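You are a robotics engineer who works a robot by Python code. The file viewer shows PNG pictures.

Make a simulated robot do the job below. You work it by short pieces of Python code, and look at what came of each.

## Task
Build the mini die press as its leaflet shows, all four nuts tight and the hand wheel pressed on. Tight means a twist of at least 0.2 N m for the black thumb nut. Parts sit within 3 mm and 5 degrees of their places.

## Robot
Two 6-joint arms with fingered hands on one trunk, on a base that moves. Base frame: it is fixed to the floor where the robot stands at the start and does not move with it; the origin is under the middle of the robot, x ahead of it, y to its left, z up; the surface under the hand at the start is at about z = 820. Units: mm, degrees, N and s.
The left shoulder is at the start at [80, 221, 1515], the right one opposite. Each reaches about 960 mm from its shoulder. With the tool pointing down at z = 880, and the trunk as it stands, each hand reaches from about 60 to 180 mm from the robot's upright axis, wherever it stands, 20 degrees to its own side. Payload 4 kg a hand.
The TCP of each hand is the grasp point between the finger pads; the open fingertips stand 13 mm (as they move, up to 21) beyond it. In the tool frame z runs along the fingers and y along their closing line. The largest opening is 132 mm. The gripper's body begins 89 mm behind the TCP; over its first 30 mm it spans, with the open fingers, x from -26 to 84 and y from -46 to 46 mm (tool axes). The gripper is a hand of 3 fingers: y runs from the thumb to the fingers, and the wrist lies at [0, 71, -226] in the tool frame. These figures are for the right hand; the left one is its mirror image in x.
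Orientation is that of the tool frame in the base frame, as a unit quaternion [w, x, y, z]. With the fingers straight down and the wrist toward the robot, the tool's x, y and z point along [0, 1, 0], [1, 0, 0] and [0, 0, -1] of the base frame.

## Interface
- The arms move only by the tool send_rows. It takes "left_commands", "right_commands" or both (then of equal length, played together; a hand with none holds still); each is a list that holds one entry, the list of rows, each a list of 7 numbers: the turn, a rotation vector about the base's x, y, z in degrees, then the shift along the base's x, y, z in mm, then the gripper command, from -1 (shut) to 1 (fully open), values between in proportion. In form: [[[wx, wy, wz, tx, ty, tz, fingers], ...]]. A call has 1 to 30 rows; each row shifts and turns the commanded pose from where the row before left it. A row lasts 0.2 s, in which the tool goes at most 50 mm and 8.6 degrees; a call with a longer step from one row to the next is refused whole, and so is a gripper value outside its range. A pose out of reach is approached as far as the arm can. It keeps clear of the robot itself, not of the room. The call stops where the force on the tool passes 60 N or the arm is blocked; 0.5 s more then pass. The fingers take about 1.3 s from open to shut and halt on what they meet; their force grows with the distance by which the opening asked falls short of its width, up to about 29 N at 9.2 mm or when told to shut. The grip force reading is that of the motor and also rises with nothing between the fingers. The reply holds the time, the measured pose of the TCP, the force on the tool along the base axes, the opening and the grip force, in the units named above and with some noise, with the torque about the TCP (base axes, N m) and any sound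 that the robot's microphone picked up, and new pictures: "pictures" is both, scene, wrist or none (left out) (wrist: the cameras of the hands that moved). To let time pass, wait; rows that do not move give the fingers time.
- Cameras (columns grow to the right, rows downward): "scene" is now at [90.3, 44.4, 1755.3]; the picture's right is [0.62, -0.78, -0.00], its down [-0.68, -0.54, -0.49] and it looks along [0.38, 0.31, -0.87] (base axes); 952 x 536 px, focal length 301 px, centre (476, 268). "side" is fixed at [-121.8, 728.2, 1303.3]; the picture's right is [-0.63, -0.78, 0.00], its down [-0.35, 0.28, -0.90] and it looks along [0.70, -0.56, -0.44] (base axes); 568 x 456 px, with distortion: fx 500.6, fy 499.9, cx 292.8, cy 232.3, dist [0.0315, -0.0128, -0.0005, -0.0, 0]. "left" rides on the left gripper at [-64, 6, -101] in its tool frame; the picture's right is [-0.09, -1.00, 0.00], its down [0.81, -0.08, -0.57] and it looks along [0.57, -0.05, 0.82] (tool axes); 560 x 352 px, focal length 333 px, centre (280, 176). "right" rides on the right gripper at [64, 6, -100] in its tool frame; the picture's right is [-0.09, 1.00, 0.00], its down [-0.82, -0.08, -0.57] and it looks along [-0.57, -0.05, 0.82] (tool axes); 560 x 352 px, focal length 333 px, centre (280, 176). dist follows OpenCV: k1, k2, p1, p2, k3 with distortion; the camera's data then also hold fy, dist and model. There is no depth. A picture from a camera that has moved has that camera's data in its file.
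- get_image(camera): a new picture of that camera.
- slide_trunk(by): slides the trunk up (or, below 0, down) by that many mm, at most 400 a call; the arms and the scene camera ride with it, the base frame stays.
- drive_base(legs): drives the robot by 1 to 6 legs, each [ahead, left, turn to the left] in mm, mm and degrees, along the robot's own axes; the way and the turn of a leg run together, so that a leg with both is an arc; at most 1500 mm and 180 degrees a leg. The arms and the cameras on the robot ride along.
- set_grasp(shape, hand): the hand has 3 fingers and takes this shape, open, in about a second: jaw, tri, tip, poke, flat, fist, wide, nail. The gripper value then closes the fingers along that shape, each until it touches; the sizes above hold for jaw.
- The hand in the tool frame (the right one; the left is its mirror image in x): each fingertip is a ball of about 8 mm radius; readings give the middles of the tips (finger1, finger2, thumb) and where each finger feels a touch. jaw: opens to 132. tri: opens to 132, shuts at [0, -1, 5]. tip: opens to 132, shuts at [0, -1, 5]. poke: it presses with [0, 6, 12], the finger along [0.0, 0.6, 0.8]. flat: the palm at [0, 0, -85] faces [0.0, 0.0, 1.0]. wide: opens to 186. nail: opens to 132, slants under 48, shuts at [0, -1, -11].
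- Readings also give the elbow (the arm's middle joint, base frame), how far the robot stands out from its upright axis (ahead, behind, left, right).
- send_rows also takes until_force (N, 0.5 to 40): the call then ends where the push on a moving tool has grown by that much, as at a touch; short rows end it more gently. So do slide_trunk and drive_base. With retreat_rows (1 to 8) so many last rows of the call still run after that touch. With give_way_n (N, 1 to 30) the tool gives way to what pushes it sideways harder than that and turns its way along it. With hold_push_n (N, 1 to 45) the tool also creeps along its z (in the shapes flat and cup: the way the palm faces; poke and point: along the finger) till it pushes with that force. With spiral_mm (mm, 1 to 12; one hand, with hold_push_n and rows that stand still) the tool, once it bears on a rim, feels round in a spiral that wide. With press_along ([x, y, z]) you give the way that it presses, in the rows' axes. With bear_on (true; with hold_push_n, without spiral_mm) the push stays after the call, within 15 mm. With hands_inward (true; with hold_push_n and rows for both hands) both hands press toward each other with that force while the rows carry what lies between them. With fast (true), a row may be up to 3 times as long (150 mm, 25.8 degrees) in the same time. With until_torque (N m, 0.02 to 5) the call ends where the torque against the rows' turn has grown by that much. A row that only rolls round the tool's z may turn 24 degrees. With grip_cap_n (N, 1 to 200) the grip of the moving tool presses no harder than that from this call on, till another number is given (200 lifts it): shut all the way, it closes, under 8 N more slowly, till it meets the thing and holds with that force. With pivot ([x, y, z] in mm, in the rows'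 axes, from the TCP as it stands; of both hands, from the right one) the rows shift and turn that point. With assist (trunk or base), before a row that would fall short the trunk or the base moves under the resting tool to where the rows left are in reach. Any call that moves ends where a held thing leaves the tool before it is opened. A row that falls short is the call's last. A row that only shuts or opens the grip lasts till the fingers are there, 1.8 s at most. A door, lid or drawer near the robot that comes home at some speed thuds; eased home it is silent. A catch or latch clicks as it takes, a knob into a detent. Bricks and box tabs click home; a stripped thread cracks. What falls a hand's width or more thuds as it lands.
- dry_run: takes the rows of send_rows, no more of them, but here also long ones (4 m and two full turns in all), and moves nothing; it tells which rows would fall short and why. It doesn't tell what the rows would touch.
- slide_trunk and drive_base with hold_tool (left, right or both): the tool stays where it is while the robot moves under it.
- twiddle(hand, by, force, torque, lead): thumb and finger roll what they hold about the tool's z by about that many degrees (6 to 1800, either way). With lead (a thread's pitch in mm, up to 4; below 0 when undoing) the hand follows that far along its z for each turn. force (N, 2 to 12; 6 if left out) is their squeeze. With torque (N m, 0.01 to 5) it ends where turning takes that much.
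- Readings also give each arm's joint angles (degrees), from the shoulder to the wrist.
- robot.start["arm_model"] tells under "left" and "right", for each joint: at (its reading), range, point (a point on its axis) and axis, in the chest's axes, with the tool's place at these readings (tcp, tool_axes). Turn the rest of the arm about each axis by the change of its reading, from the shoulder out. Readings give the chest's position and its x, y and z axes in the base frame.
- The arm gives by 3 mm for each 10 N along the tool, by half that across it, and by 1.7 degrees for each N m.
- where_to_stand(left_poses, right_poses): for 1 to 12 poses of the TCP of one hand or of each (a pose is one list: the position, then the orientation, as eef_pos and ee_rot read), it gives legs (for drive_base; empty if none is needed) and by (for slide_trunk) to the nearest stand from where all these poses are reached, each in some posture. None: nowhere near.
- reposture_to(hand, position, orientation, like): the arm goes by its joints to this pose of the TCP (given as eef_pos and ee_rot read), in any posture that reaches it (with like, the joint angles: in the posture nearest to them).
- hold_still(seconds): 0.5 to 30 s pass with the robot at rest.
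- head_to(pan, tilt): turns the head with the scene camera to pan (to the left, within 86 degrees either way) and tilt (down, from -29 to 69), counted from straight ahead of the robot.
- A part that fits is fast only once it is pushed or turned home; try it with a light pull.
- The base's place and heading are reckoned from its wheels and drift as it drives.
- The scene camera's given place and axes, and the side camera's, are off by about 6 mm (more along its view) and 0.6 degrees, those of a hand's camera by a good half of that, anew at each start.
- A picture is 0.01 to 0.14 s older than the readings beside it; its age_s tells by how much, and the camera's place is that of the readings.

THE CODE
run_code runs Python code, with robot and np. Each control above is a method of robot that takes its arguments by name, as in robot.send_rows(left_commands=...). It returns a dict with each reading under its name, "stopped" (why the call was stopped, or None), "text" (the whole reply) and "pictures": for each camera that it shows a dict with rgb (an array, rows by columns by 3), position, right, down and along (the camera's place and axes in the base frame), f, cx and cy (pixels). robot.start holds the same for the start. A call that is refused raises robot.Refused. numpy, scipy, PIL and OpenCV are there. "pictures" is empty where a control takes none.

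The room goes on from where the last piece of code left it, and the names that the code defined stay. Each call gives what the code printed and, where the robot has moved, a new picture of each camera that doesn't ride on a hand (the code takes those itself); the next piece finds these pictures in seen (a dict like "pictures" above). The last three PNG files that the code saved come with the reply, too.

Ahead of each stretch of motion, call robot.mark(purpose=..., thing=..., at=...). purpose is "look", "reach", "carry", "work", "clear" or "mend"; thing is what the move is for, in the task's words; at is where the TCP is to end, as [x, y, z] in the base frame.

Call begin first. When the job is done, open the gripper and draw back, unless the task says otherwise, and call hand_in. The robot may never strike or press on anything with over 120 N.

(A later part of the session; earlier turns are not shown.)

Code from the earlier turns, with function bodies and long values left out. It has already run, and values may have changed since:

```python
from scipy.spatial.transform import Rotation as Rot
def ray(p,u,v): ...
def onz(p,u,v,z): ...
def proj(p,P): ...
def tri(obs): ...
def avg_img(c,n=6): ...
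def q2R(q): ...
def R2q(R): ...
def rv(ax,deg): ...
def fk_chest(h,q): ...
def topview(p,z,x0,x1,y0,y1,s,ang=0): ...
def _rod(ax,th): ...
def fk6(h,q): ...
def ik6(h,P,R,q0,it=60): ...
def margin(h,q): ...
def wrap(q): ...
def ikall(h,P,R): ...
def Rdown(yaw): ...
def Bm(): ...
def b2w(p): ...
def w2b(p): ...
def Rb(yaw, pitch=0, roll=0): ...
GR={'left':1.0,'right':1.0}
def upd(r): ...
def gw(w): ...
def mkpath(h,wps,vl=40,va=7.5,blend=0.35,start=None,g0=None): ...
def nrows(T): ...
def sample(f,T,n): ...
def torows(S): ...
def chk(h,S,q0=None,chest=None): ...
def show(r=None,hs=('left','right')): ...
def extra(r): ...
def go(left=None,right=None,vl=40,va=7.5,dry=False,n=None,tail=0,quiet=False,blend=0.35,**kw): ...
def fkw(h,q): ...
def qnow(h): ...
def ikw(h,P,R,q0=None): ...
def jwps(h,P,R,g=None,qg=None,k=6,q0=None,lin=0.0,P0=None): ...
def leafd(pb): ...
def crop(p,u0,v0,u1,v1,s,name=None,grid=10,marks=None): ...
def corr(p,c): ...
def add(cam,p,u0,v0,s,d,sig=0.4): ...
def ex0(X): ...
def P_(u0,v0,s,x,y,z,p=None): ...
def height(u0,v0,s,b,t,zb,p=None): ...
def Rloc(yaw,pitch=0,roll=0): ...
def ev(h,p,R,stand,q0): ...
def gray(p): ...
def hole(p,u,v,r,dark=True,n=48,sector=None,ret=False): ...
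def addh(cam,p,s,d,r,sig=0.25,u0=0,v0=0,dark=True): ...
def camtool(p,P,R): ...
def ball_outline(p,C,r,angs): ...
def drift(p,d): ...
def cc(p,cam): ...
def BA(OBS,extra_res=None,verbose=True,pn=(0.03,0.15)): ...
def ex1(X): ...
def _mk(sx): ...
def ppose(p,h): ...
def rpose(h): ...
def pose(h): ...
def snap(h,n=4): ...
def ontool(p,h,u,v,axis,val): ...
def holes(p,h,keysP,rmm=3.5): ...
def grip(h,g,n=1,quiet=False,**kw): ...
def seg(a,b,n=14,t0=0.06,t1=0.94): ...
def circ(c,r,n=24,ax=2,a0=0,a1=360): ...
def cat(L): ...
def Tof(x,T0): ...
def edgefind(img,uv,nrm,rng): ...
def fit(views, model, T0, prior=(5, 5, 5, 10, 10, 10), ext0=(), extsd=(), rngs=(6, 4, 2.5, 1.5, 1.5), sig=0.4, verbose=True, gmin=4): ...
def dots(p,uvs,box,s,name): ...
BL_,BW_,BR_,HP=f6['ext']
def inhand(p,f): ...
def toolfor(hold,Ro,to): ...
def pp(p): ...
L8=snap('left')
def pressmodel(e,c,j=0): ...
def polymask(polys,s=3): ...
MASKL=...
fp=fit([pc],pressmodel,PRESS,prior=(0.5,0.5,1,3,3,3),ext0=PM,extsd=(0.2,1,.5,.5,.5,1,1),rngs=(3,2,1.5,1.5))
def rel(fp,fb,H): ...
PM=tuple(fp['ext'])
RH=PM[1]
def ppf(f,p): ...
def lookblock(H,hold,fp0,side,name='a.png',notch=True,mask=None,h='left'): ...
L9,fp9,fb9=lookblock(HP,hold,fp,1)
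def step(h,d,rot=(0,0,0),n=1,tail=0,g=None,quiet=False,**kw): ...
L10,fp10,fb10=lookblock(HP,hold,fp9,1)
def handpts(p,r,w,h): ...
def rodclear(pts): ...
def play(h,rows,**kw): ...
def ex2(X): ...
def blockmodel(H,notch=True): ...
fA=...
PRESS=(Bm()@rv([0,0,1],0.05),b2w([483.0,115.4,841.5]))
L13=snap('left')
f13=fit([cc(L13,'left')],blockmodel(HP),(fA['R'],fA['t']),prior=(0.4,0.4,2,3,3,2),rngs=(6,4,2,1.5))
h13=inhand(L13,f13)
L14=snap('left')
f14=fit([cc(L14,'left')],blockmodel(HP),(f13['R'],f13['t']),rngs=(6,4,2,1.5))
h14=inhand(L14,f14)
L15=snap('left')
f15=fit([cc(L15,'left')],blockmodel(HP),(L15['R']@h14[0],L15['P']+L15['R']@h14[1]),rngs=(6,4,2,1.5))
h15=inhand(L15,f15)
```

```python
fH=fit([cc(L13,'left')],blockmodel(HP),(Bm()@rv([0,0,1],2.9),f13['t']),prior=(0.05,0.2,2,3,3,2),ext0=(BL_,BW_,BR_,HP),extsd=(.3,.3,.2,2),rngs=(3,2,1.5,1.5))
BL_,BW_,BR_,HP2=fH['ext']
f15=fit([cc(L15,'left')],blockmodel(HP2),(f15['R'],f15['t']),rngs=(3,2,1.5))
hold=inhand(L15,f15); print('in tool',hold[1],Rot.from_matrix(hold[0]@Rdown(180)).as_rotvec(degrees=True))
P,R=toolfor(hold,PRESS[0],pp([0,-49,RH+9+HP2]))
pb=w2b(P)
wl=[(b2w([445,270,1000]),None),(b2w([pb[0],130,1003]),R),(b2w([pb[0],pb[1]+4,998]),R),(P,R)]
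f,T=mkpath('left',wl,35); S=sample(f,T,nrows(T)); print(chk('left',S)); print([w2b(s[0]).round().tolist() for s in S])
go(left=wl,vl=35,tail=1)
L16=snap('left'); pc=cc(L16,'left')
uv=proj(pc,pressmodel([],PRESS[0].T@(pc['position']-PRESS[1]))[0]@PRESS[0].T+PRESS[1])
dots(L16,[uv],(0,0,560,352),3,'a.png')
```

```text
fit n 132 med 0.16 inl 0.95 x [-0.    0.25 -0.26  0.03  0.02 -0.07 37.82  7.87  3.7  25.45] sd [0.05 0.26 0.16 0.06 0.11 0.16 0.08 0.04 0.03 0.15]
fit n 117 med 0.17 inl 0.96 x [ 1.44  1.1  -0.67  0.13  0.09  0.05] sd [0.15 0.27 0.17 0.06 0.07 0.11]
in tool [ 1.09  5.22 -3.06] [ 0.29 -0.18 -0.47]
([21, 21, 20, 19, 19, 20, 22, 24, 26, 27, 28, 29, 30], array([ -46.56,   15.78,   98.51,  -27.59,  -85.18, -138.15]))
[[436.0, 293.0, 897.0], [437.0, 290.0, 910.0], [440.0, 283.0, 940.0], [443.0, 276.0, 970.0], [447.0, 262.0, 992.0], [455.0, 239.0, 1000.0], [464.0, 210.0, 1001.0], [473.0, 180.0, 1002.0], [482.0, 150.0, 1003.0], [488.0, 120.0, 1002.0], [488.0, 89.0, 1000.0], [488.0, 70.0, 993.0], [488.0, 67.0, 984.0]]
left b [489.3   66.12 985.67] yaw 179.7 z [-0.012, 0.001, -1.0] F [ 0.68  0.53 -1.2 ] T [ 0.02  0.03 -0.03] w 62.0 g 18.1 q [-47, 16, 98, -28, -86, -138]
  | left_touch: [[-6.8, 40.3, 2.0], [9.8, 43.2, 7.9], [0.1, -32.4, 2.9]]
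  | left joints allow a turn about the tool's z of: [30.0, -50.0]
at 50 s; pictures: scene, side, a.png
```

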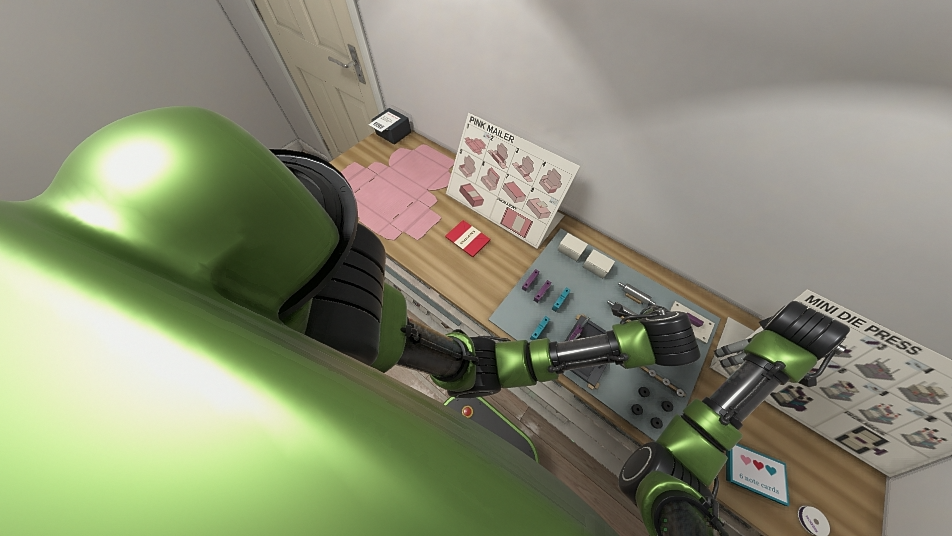

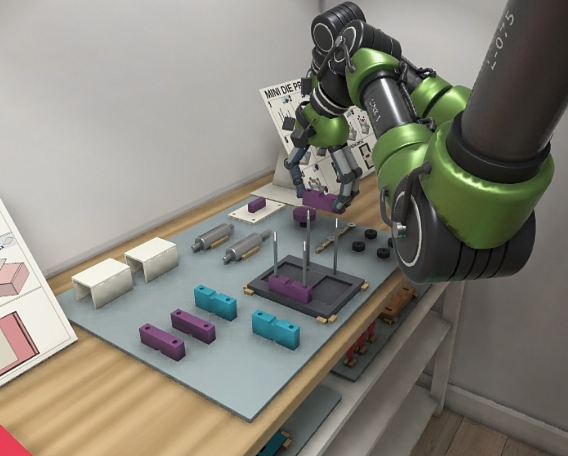

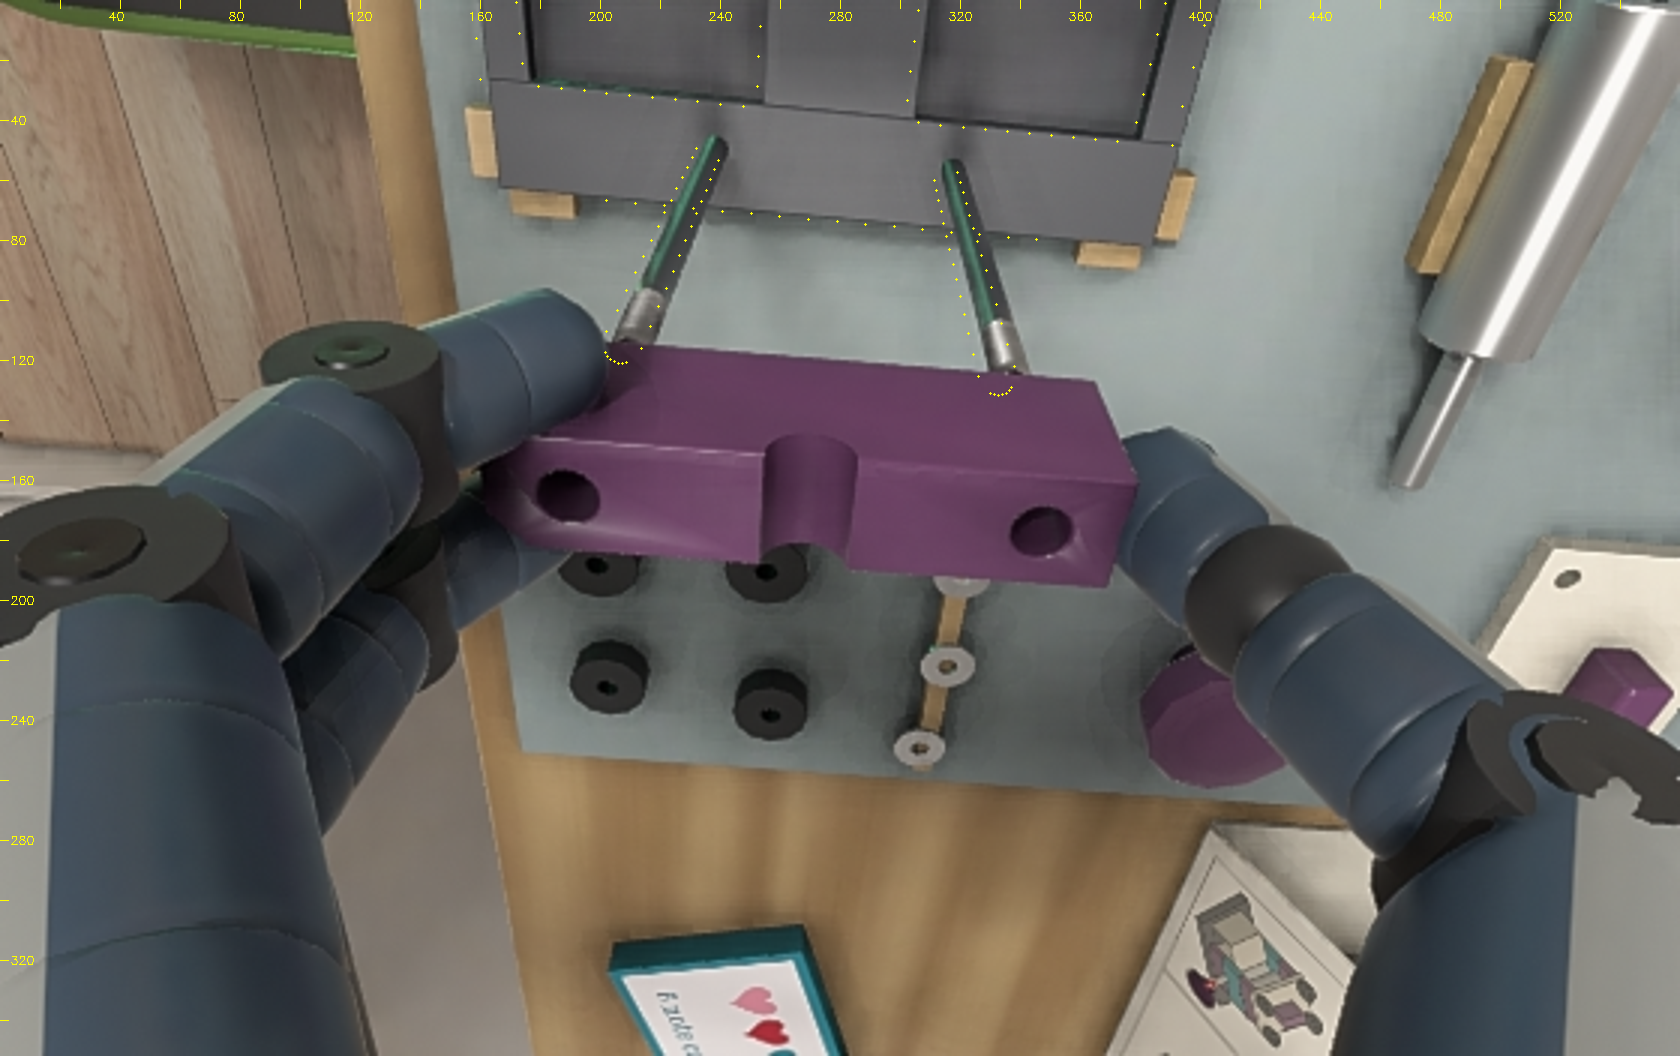

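```python
MASKE=polymask([[(0,500),(260,340),(420,320),(545,285),(610,340),(1100,375),(1125,430),(1180,425),(1280,520),(1380,575),(1560,690),(1680,720),(1680,1056),(0,1056)]])
def pressmodel(e,c,j=0):
    E=[]; rr,rh,pa0,pa1,pl,ba,bl,zt=e if len(e) else PM
    for sx in(-1,1):
        for sy in(-1,1):
            b=np.array([sx*28,sy*49,0.]); d=b[:2]-c[:2]; d/=np.linalg.norm(d); n=np.array([-d[1],d[0],0])
            z0=pressmodel.z0[sy]
            if z0<zt-4:
                for s in(-1,1): E.append(seg(b+s*rr*n+[0,0,z0],b+s*rr*n+[0,0,zt],12,0.02,0.98))
            for s in(-1,1): E.append(seg(b+s*3*n+[0,0,max(zt,z0)],b+s*3*n+[0,0,rh-1.5],5,0.1,0.95))
            an=np.degrees(np.arctan2(d[1],d[0])); E.append(circ(b+[0,0,rh],2.1,7,2,an-50,an+66))
            if z0<zt-2: E.append(circ(b+[0,0,zt],3,6,2,an+180-45,an+180+63))
        if pressmodel.base:
            E+=[seg([sx*ba,-bl,0],[sx*ba,bl,0],16),seg([-ba,sx*bl,0],[ba,sx*bl,0],24)]
        if pressmodel.pockets:
            E+=[seg([sx*pa0,-pl,0],[sx*pa0,pl,0],12),seg([sx*pa1,-pl,0],[sx*pa1,pl,0],12)]
            for sy in(-1,1): E.append(seg([sx*pa0,sy*pl,0],[sx*pa1,sy*pl,0],10))
    return cat(E)
pressmodel.z0={1:2,-1:2}; pressmodel.base=True; pressmodel.pockets=True
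PM=tuple(PM[:7])+(95.5,)
for p_,f_ in ((L8,fp),(L9,fp9),(L10,fp10)):
    pc=cc(p_,'left'); pc['mask']=MASKL
    f_=fit([pc],pressmodel,(f_['R'],f_['t']),prior=(0.5,0.5,1,3,3,3),ext0=PM,extsd=(0.2,1,.5,.5,.5,1,1,3),rngs=(3,2,1.5,1.5))
pc=cc(L16,'left'); pc['mask']=MASKE
fp16=fit([pc],pressmodel,(PRESS[0],PRESS[1]+b2w([1.5,0,0])),prior=(0.3,0.3,1,3,3,2),ext0=f_['ext'],extsd=(0.1,.3,.2,.2,.2,.3,.3,.5),rngs=(3,2,1.5,1.5))
fb16=fit([cc(L16,'left')],blockmodel(HP2),(L16['R']@hold[0],L16['P']+L16['R']@hold[1]),rngs=(3,2,1.5,1.5))
print(w2b(fp16['t'])); rel(fp16,fb16,HP2)
dots(L16,fp16['uv']+fb16['uv'],(140,0,420,210),5,'a.png')
```

```text
fit n 202 med 0.15 inl 0.88 x [ -0.03   0.    -0.01   0.78   0.07  -1.82   2.8  110.84  17.22  70.66  38.63  80.48  63.33  95.29] sd [0.07 0.06 0.04 0.11 0.12 0.46 0.03 0.43 0.07 0.19 0.14 0.23 0.15 0.42]
fit n 180 med 0.14 inl 0.93 x [  0.1   -0.05  -0.07   0.87   0.18  -1.59   2.78 110.56  17.25  70.74  38.79  80.31  63.45  94.9 ] sd [0.09 0.07 0.06 0.09 0.09 0.38 0.03 0.39 0.07 0.23 0.14 0.32 0.17 0.44]
fit n 178 med 0.11 inl 0.9 x [  0.2   -0.1   -0.05   0.91   0.34  -1.26   2.82 110.25  17.29  70.56  38.77  80.12  63.42  94.97] sd [0.09 0.07 0.06 0.09 0.09 0.37 0.03 0.38 0.06 0.24 0.11 0.24 0.14 0.39]
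fit n 142 med 0.15 inl 0.93 x [  0.14  -0.04  -0.01   0.23   1.     1.25   2.83 110.25  17.2   70.62  38.82  80.27  62.76  94.88] sd [0.12 0.04 0.07 0.07 0.15 0.45 0.04 0.3  0.12 0.15 0.16 0.17 0.21 0.42]
fit n 119 med 0.21 inl 0.9 x [ 0.34  0.01 -0.01 -0.05 -0.05 -0.05] sd [0.18 0.28 0.19 0.07 0.08 0.11]
[484.73 116.4  842.75]
rel top [ -0.59 -51.04 146.11] bottom [ -0.79 -50.84 120.67] rot [0.44 0.45 0.11]
at 50 s; pictures: a.png
```

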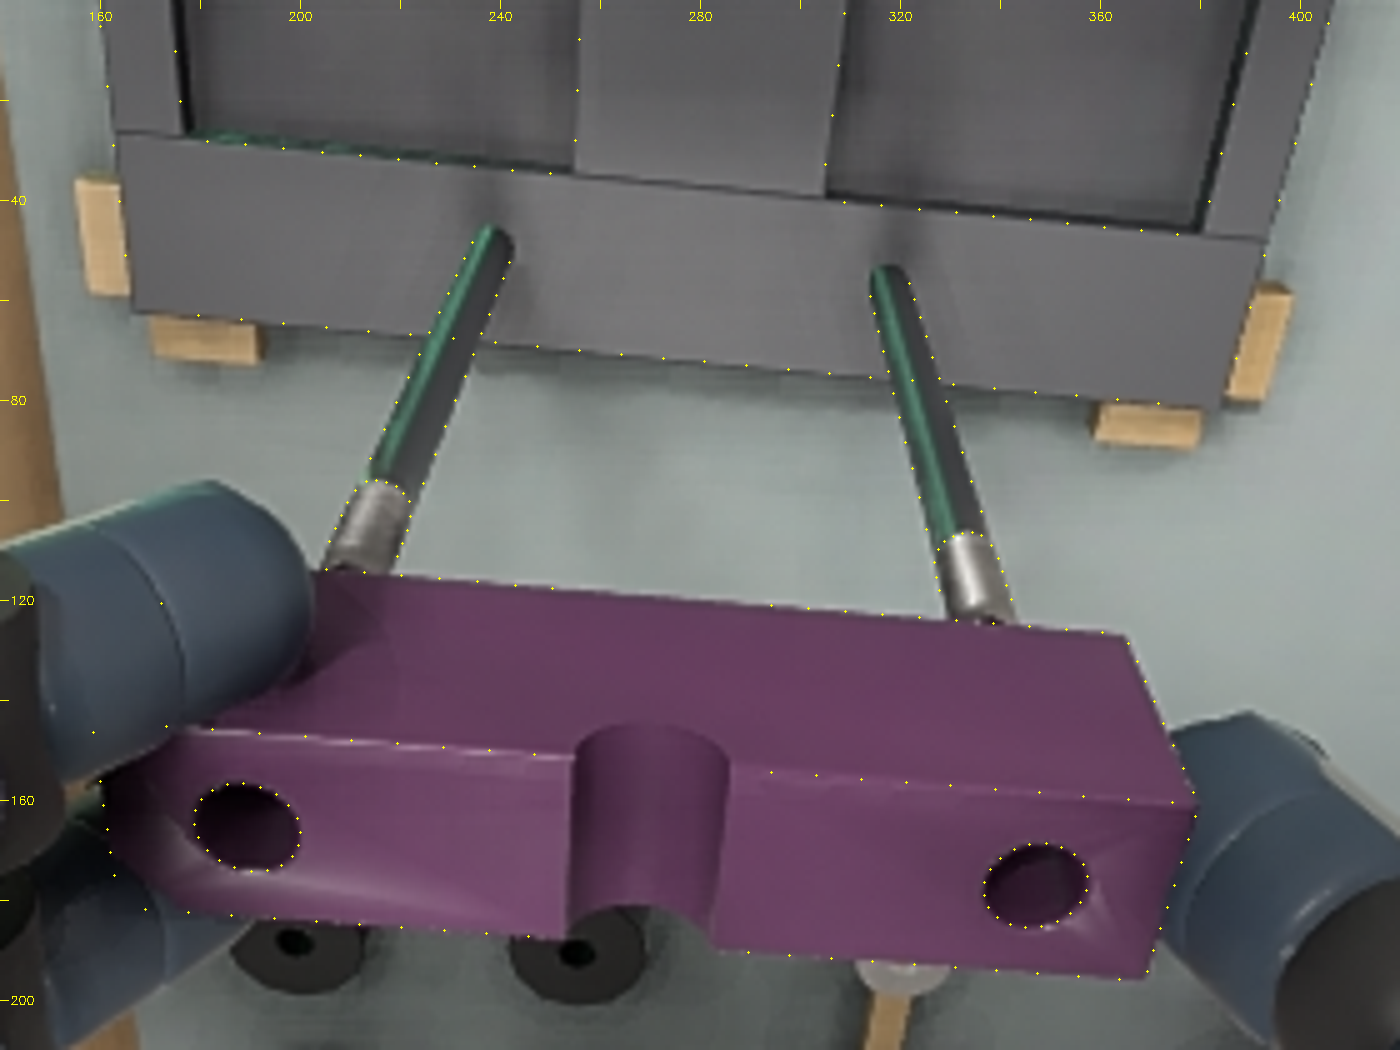

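```python
PM=tuple(fp16['ext']); RH=PM[1]
def measure(h,H,hold,fp0,mask,notch=True,name='a.png',box=(100,0,460,230)):
    p=snap(h); pc=cc(p,h); pc['mask']=mask
    fp=fit([pc],pressmodel,(fp0['R'],fp0['t']),prior=(0.25,0.25,0.5,2,2,2),rngs=(4,2.5,1.5,1.5))
    fb=fit([cc(p,h)],blockmodel(H,notch),(p['R']@hold[0],p['P']+p['R']@hold[1]),prior=(1,1,1,2,2,2),rngs=(3,2,1.5,1.5))
    print('press',w2b(fp['t'])); R,t=rel(fp,fb,H)
    dots(p,fp['uv']+fb['uv'],box,4,name)
    return p,fp,fb,t+R@[0,0,-H],Rot.from_matrix(R).as_rotvec(degrees=True)
step('left',[0.8,1.85,-6.5],tail=1)
p,fp17,fb17,b,rot=measure('left',HP2,hold,fp16,MASKE)
e=np.array([0,-49])-b[:2]
if np.linalg.norm(e)<0.9:
    step('left',[e[0]*0.5,e[1]*0.5,-(b[2]+2.5)],n=24,until_force=6)
    L18=snap('left'); crop(L18,0,0,560,352,2.5,'b.png',grid=20)
```

```text
left b [489.19  69.58 979.46] yaw 179.7 z [-0.013, 0.001, -1.0] F [-0.52  0.36 -0.5 ] T [-0.02  0.01 -0.03] w 62.0 g 18.0 q [-46, 16, 98, -28, -85, -138]
  | left_touch: [[-6.9, 40.3, 3.0], [8.5, 42.8, 7.9], [0.1, -31.9, 3.0]]
  | left joints allow a turn about the tool's z of: [30.0, -50.0]
fit n 127 med 0.15 inl 0.94 x [-0.03 -0.02 -0.03 -0.81 -0.07 -0.55] sd [0.06 0.06 0.07 0.06 0.07 0.18]
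fit n 118 med 0.19 inl 0.9 x [ 0.37  0.1  -0.06 -0.07 -0.08 -0.1 ] sd [0.17 0.25 0.17 0.06 0.08 0.1 ]
press [483.92 116.33 842.2 ]
rel top [  0.15 -47.63 140.37] bottom [ -0.12 -47.41 114.92] rot [0.5  0.59 0.08]
at 51 s; pictures: scene, side, a.png
```

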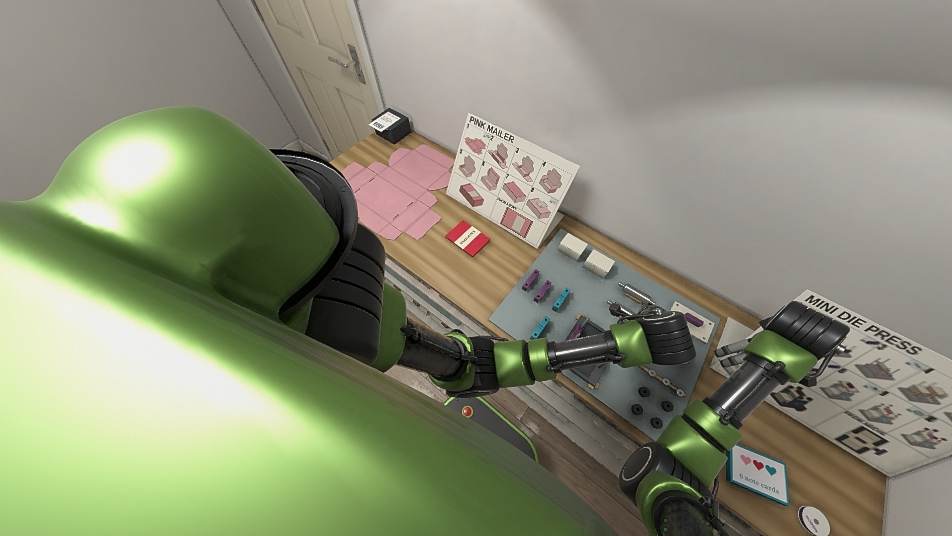

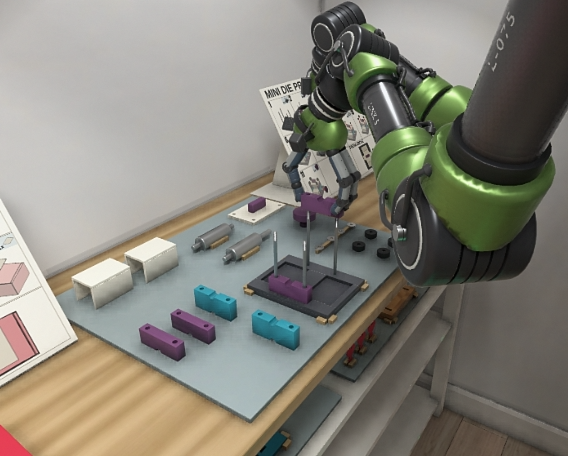

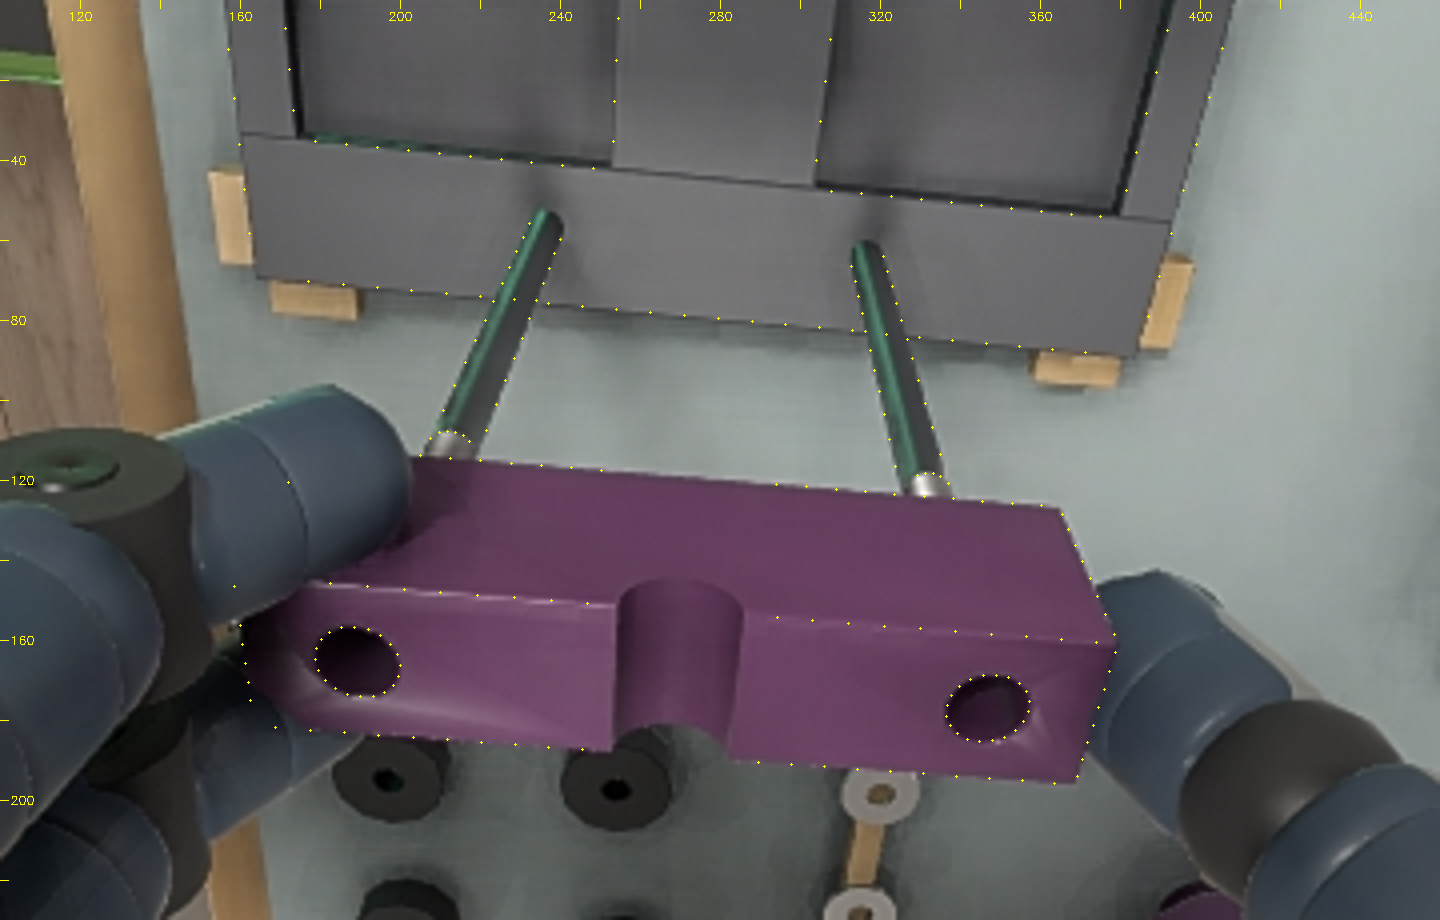

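```python
step('left',[0.1,-1.1,-1.8],tail=1)
p,fp17,fb17,b,rot=measure('left',HP2,hold,fp17,MASKE)
e=np.array([0,-49])-b[:2]
if np.linalg.norm(e)<0.95:
    step('left',[e[0]*0.5,e[1]*0.5,-(b[2]+2.5)],n=24,until_force=6)
    L18=snap('left'); crop(L18,0,0,560,352,2.5,'b.png',grid=20)
```

```text
left b [491.5   68.83 976.81] yaw 179.7 z [-0.013, 0.0, -1.0] F [ 1.32  0.24 -0.3 ] T [ 0.02  0.02 -0.01] w 62.0 g 17.4 q [-46, 16, 98, -28, -84, -138]
  | left_touch: [[-7.2, 39.9, 2.3], [8.4, 43.1, 8.2], [0.6, -31.9, 2.8]]
  | left joints allow a turn about the tool's z of: [30.0, -60.0]
fit n 123 med 0.16 inl 0.95 x [-0.04  0.05  0.09  1.15 -0.58 -0.33] sd [0.07 0.06 0.07 0.07 0.07 0.2 ]
fit n 118 med 0.19 inl 0.89 x [ 0.41  0.14 -0.08 -0.07 -0.09 -0.1 ] sd [0.18 0.25 0.17 0.06 0.07 0.1 ]
press [485.07 115.76 841.88]
rel top [  1.12 -47.91 138.02] bottom [  0.85 -47.67 112.58] rot [0.53 0.61 0.02]
at 52 s; pictures: scene, side, a.png
```

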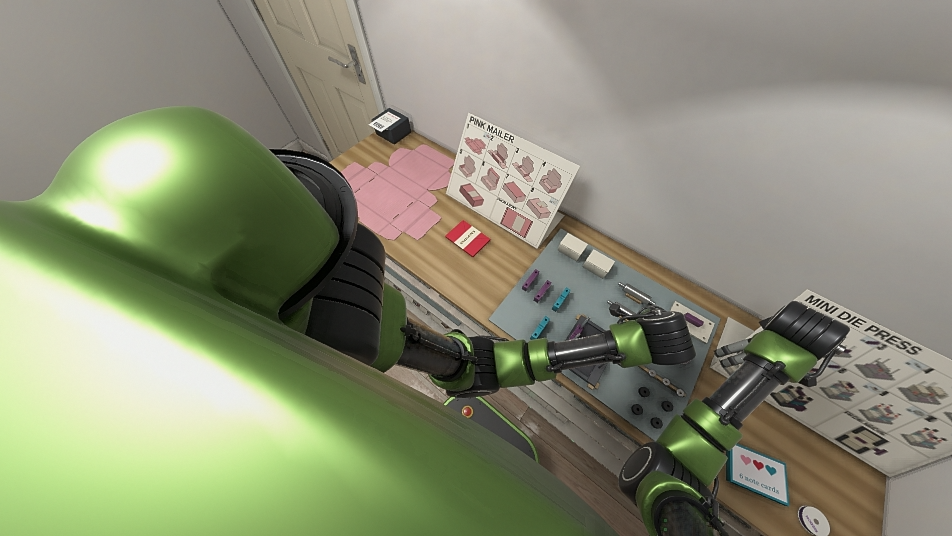

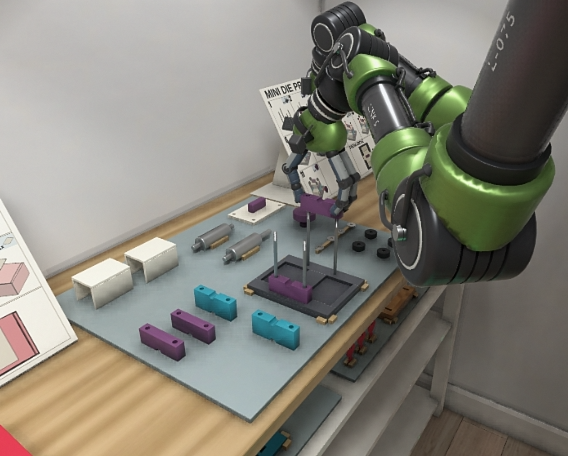

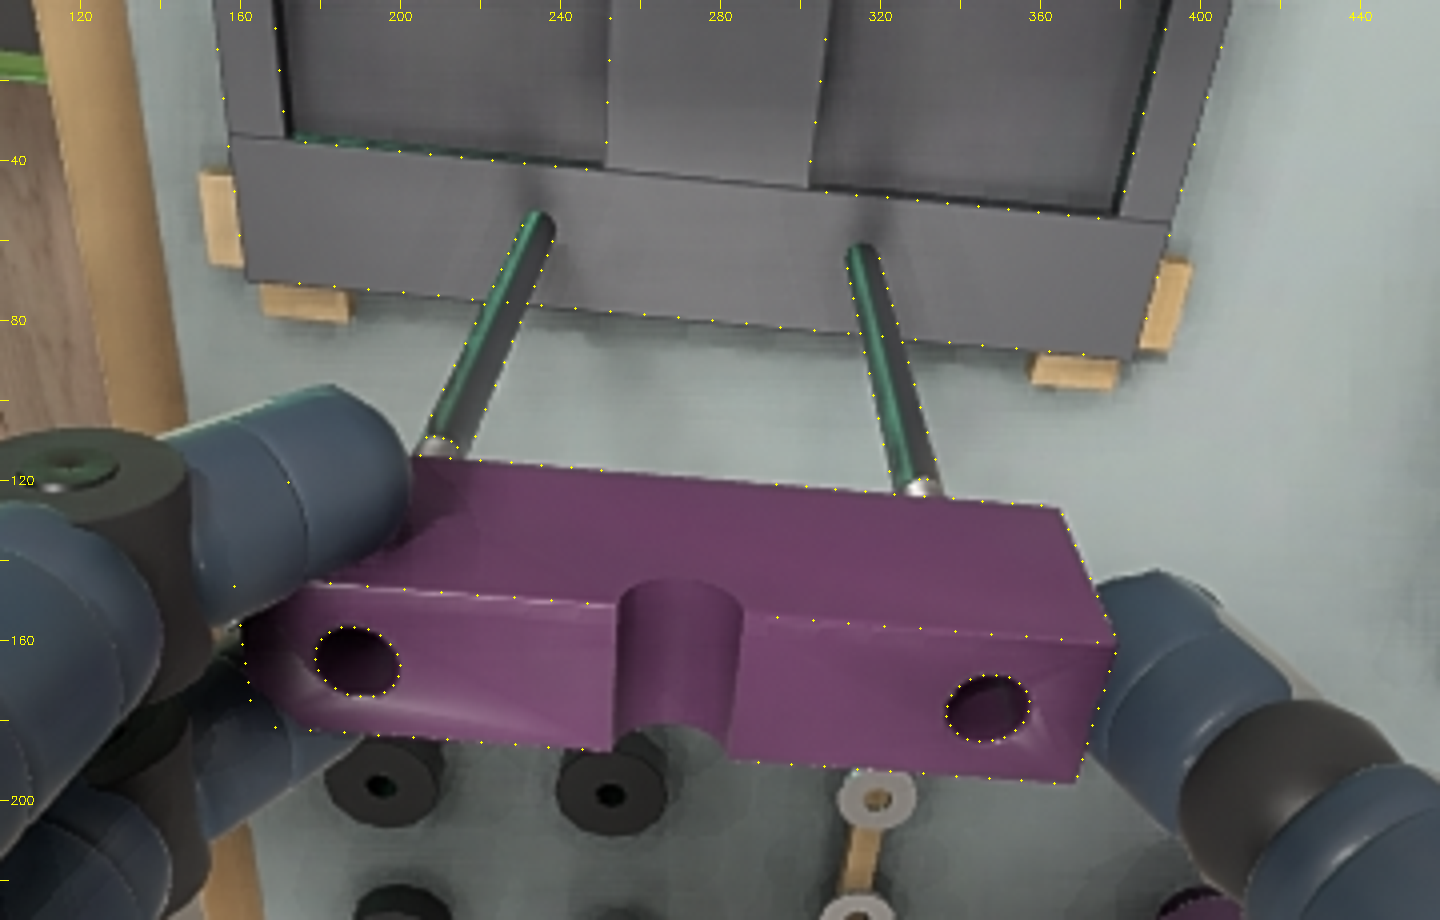

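```python
def insert(h,e,depth,first=1.0,F=6,n=22):
    g=GR[h]; d0=b2w([e[0],e[1],-first]); rows=[[0,0,0,*map(float,d0),g]]+[[0,0,0,0,0,-1.5,g]]*4
    rest=depth-first-6
    rows+=[[0,0,0,0,0,-rest/n,g]]*n
    r=play(h,rows,until_force=F); show(r,[h]); extra(r); return r
insert('left',e*0.9,b[2]+2.5,first=0.3)
L18=snap('left'); crop(L18,0,0,560,352,2.5,'b.png',grid=20);
```

```text
left b [489.89  67.24 865.18] yaw 179.8 z [-0.015, 0.001, -1.0] F [ 1.44 -0.42  4.8 ] T [0.03 0.12 0.04] w 61.4 g 18.4 q [-46, 14, 82, -30, -69, -129]
  | left_touch: [[-7.1, 40.3, 2.0], [8.3, 42.8, 8.0], [-0.2, -31.9, 2.6]]
  | left joints allow a turn about the tool's z of: [30.0, -90.0]
at 57 s; pictures: scene, side, b.png
```

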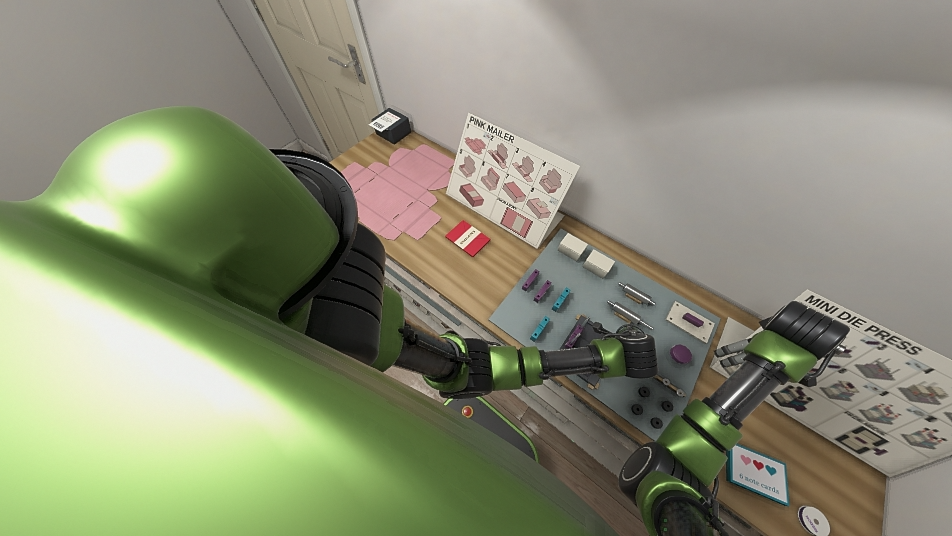

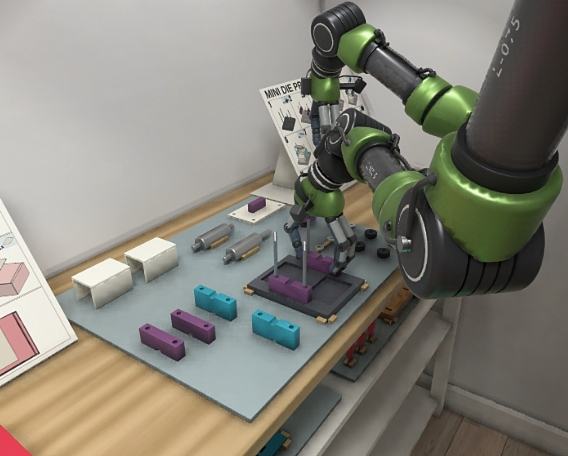

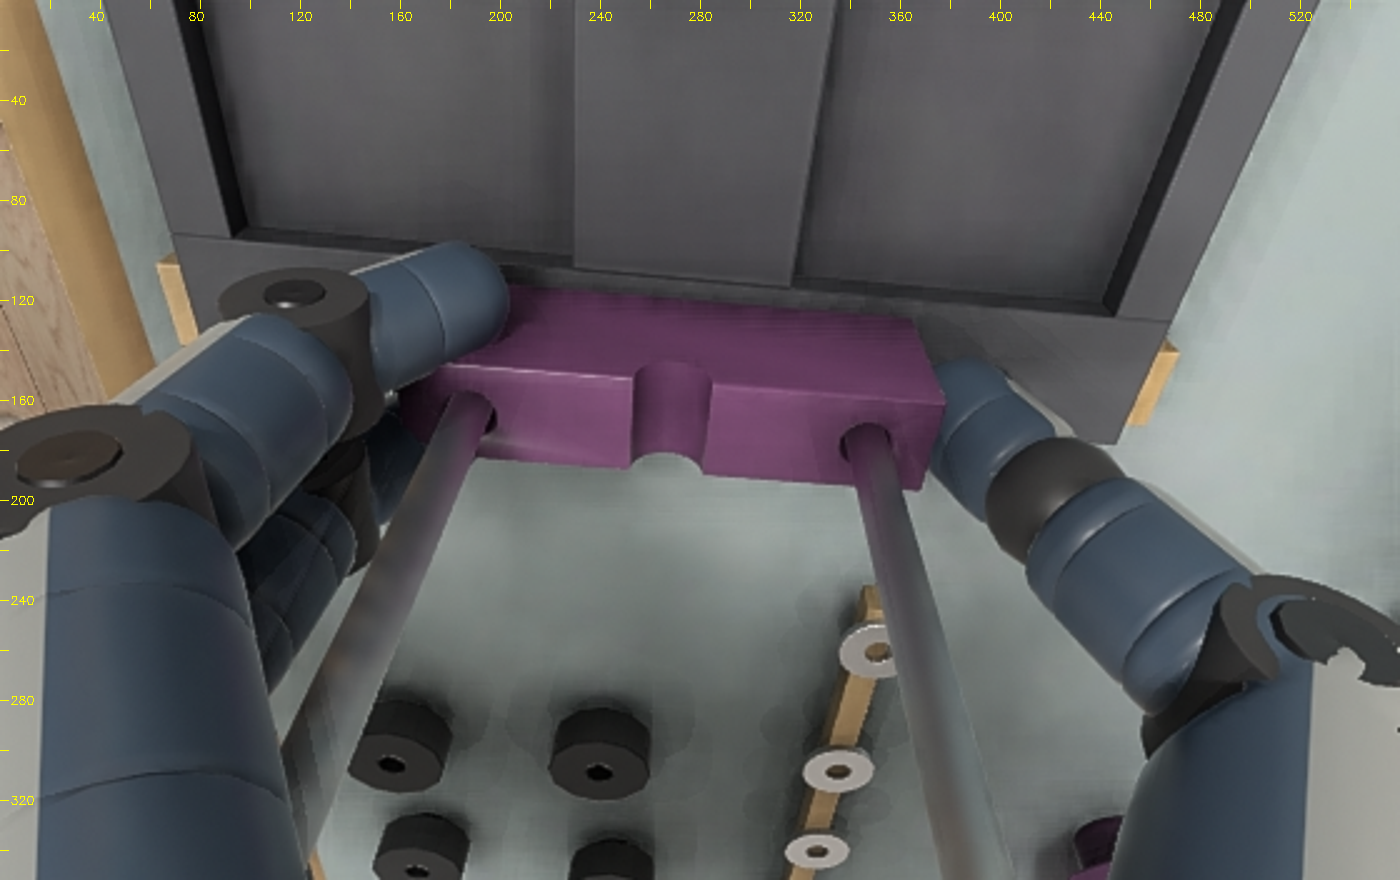

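```python
def rowsof(h,wps,vl=40,va=7.5,n=None,blend=0.35,verbose=True):
    f,T=mkpath(h,wps,vl,va,blend); S=sample(f,T,n or nrows(T)); ms,q=chk(h,S)
    if verbose: print(h,len(S)-1,'min margin',min(ms),'q',q.round())
    return torows(S),S,min(ms)
def play2(L,R,dl=0,dr=0,**kw):
    L=[[0,0,0,0,0,0,GR['left']]]*dl+L; R=[[0,0,0,0,0,0,GR['right']]]*dr+R; N=max(len(L),len(R))
    L=L+[[0,0,0,0,0,0,L[-1][6]]]*(N-len(L)); R=R+[[0,0,0,0,0,0,R[-1][6]]]*(N-len(R))
    for i in range(0,N,30):
        r=upd(robot.send_rows(left_commands=[L[i:i+30]],right_commands=[R[i:i+30]],**kw))
        if r['stopped']: break
    GR['left']=L[-1][6]; GR['right']=R[-1][6]; show(r); extra(r); return r
P0,R0_=pose('left')
robot.mark(purpose='clear',thing='second lower bearing block',at=(P0+[0,0,125]).tolist())
grip('left',gw(92))
P0,R0_=pose('left')
Lr,SL,m1=rowsof('left',[(P0+[0,0,128],None),(b2w([640,250,990]),Rb(180),gw(70)),(b2w([752,323,925]),Rb(180),gw(68))])
Rr,SR,m2=rowsof('right',[(b2w([650,30,950]),Rb(172),gw(46)),(b2w([654,75.5,890]),Rb(180),gw(44))])
print([round(rodclear(handpts(p,r,(g+1)*66,'left'))) for p,r,g in SL],[round(rodclear(handpts(p,r,(g+1)*66,'right'))) for p,r,g in SR])
L19=snap('left'); crop(L19,0,0,560,352,2,'b.png',grid=20);
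```

```text
left b [489.65  66.95 865.26] yaw 179.8 z [-0.014, 0.001, -1.0] F [-0.95 -0.04  1.9 ] T [-0.    0.03  0.03] w 92.7 g 5.2 q [-47, 14, 82, -30, -69, -129]
  | left_touch: [[-2.9, 35.8, -81.9], [3.3, 35.7, -81.8], [0.3, -22.2, -84.8]]
  | left joints allow a turn about the tool's z of: [30.0, -90.0]
[[-11.9, 56.7, 3.7], [11.1, 59.4, 5.4], [-0.2, -54.2, 4.4]]
left 15 min margin 3 q [  -8.   34.   59.   -7.  -54. -169.]
right 9 min margin 6 q [ -13.   18.   79.   -9.  -58. -166.]
[10, 10, 10, 9, 17, 30, 35, 23, 34, 64, 95, 124, 154, 186, 209, 219] [178, 166, 141, 119, 101, 89, 84, 79, 79, 80]
at 60 s; pictures: scene, side, b.png
```

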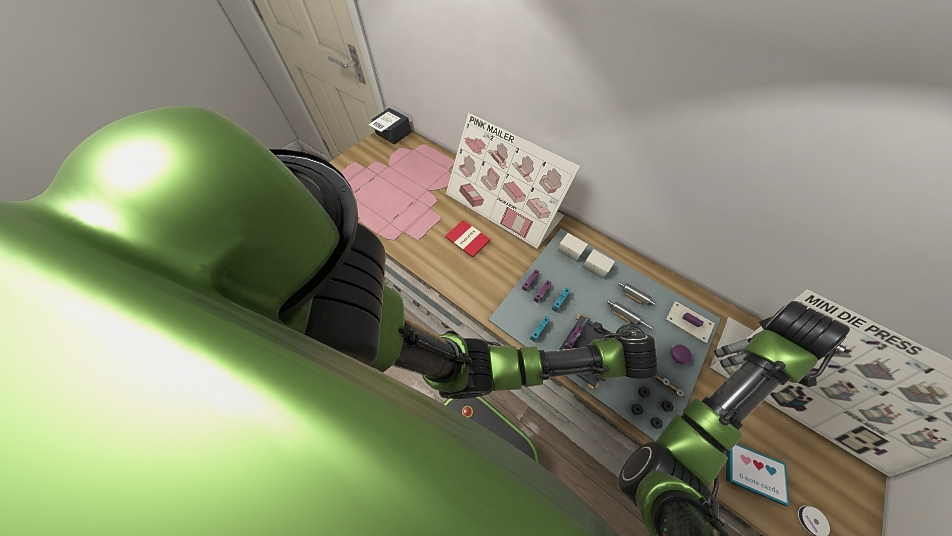

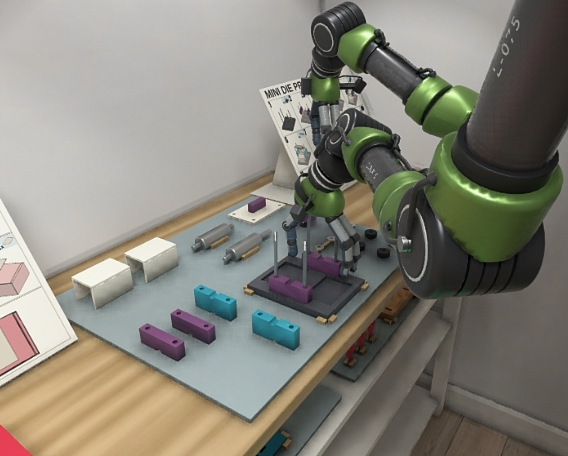

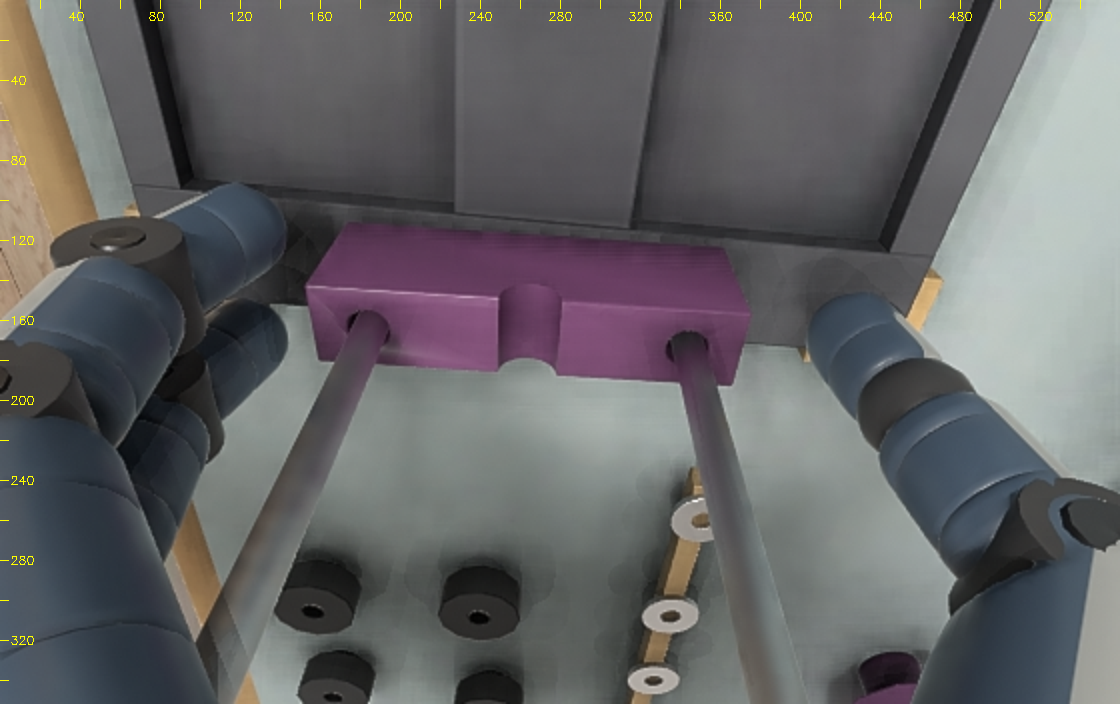

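```python
r=play('left',Lr[:5]); show(r,['left'])
robot.mark(purpose='reach',thing='long roller',at=b2w([654,75.5,845]).tolist())
if not r['stopped']: r=play2(Lr[5:],Rr,dr=3)
R5=snap('right'); L20=snap('left'); print(R5['tips'])
crop(R5,0,0,560,352,3,'a.png',grid=20); crop(L20,0,0,560,352,3,'b.png',grid=20);
```

```text
STOPPED: stopped in row 4 (left hand): the held thing left the tool; the commanded pose is now the measured one
left b [488.71  68.86 907.06] yaw 179.7 z [-0.01, -0.003, -1.0] F [-0.85 -0.06 -0.4 ] T [ 0.01  0.05 -0.01] w 92.8 g 0.1 q [-46, 13, 89, -29, -75, -132]
[[ 11.8  33.8   5. ]
 [-11.9  34.    4. ]
 [ -0.3 -35.9   3.8]]
at 61 s; pictures: scene, side, a.png, b.png
```

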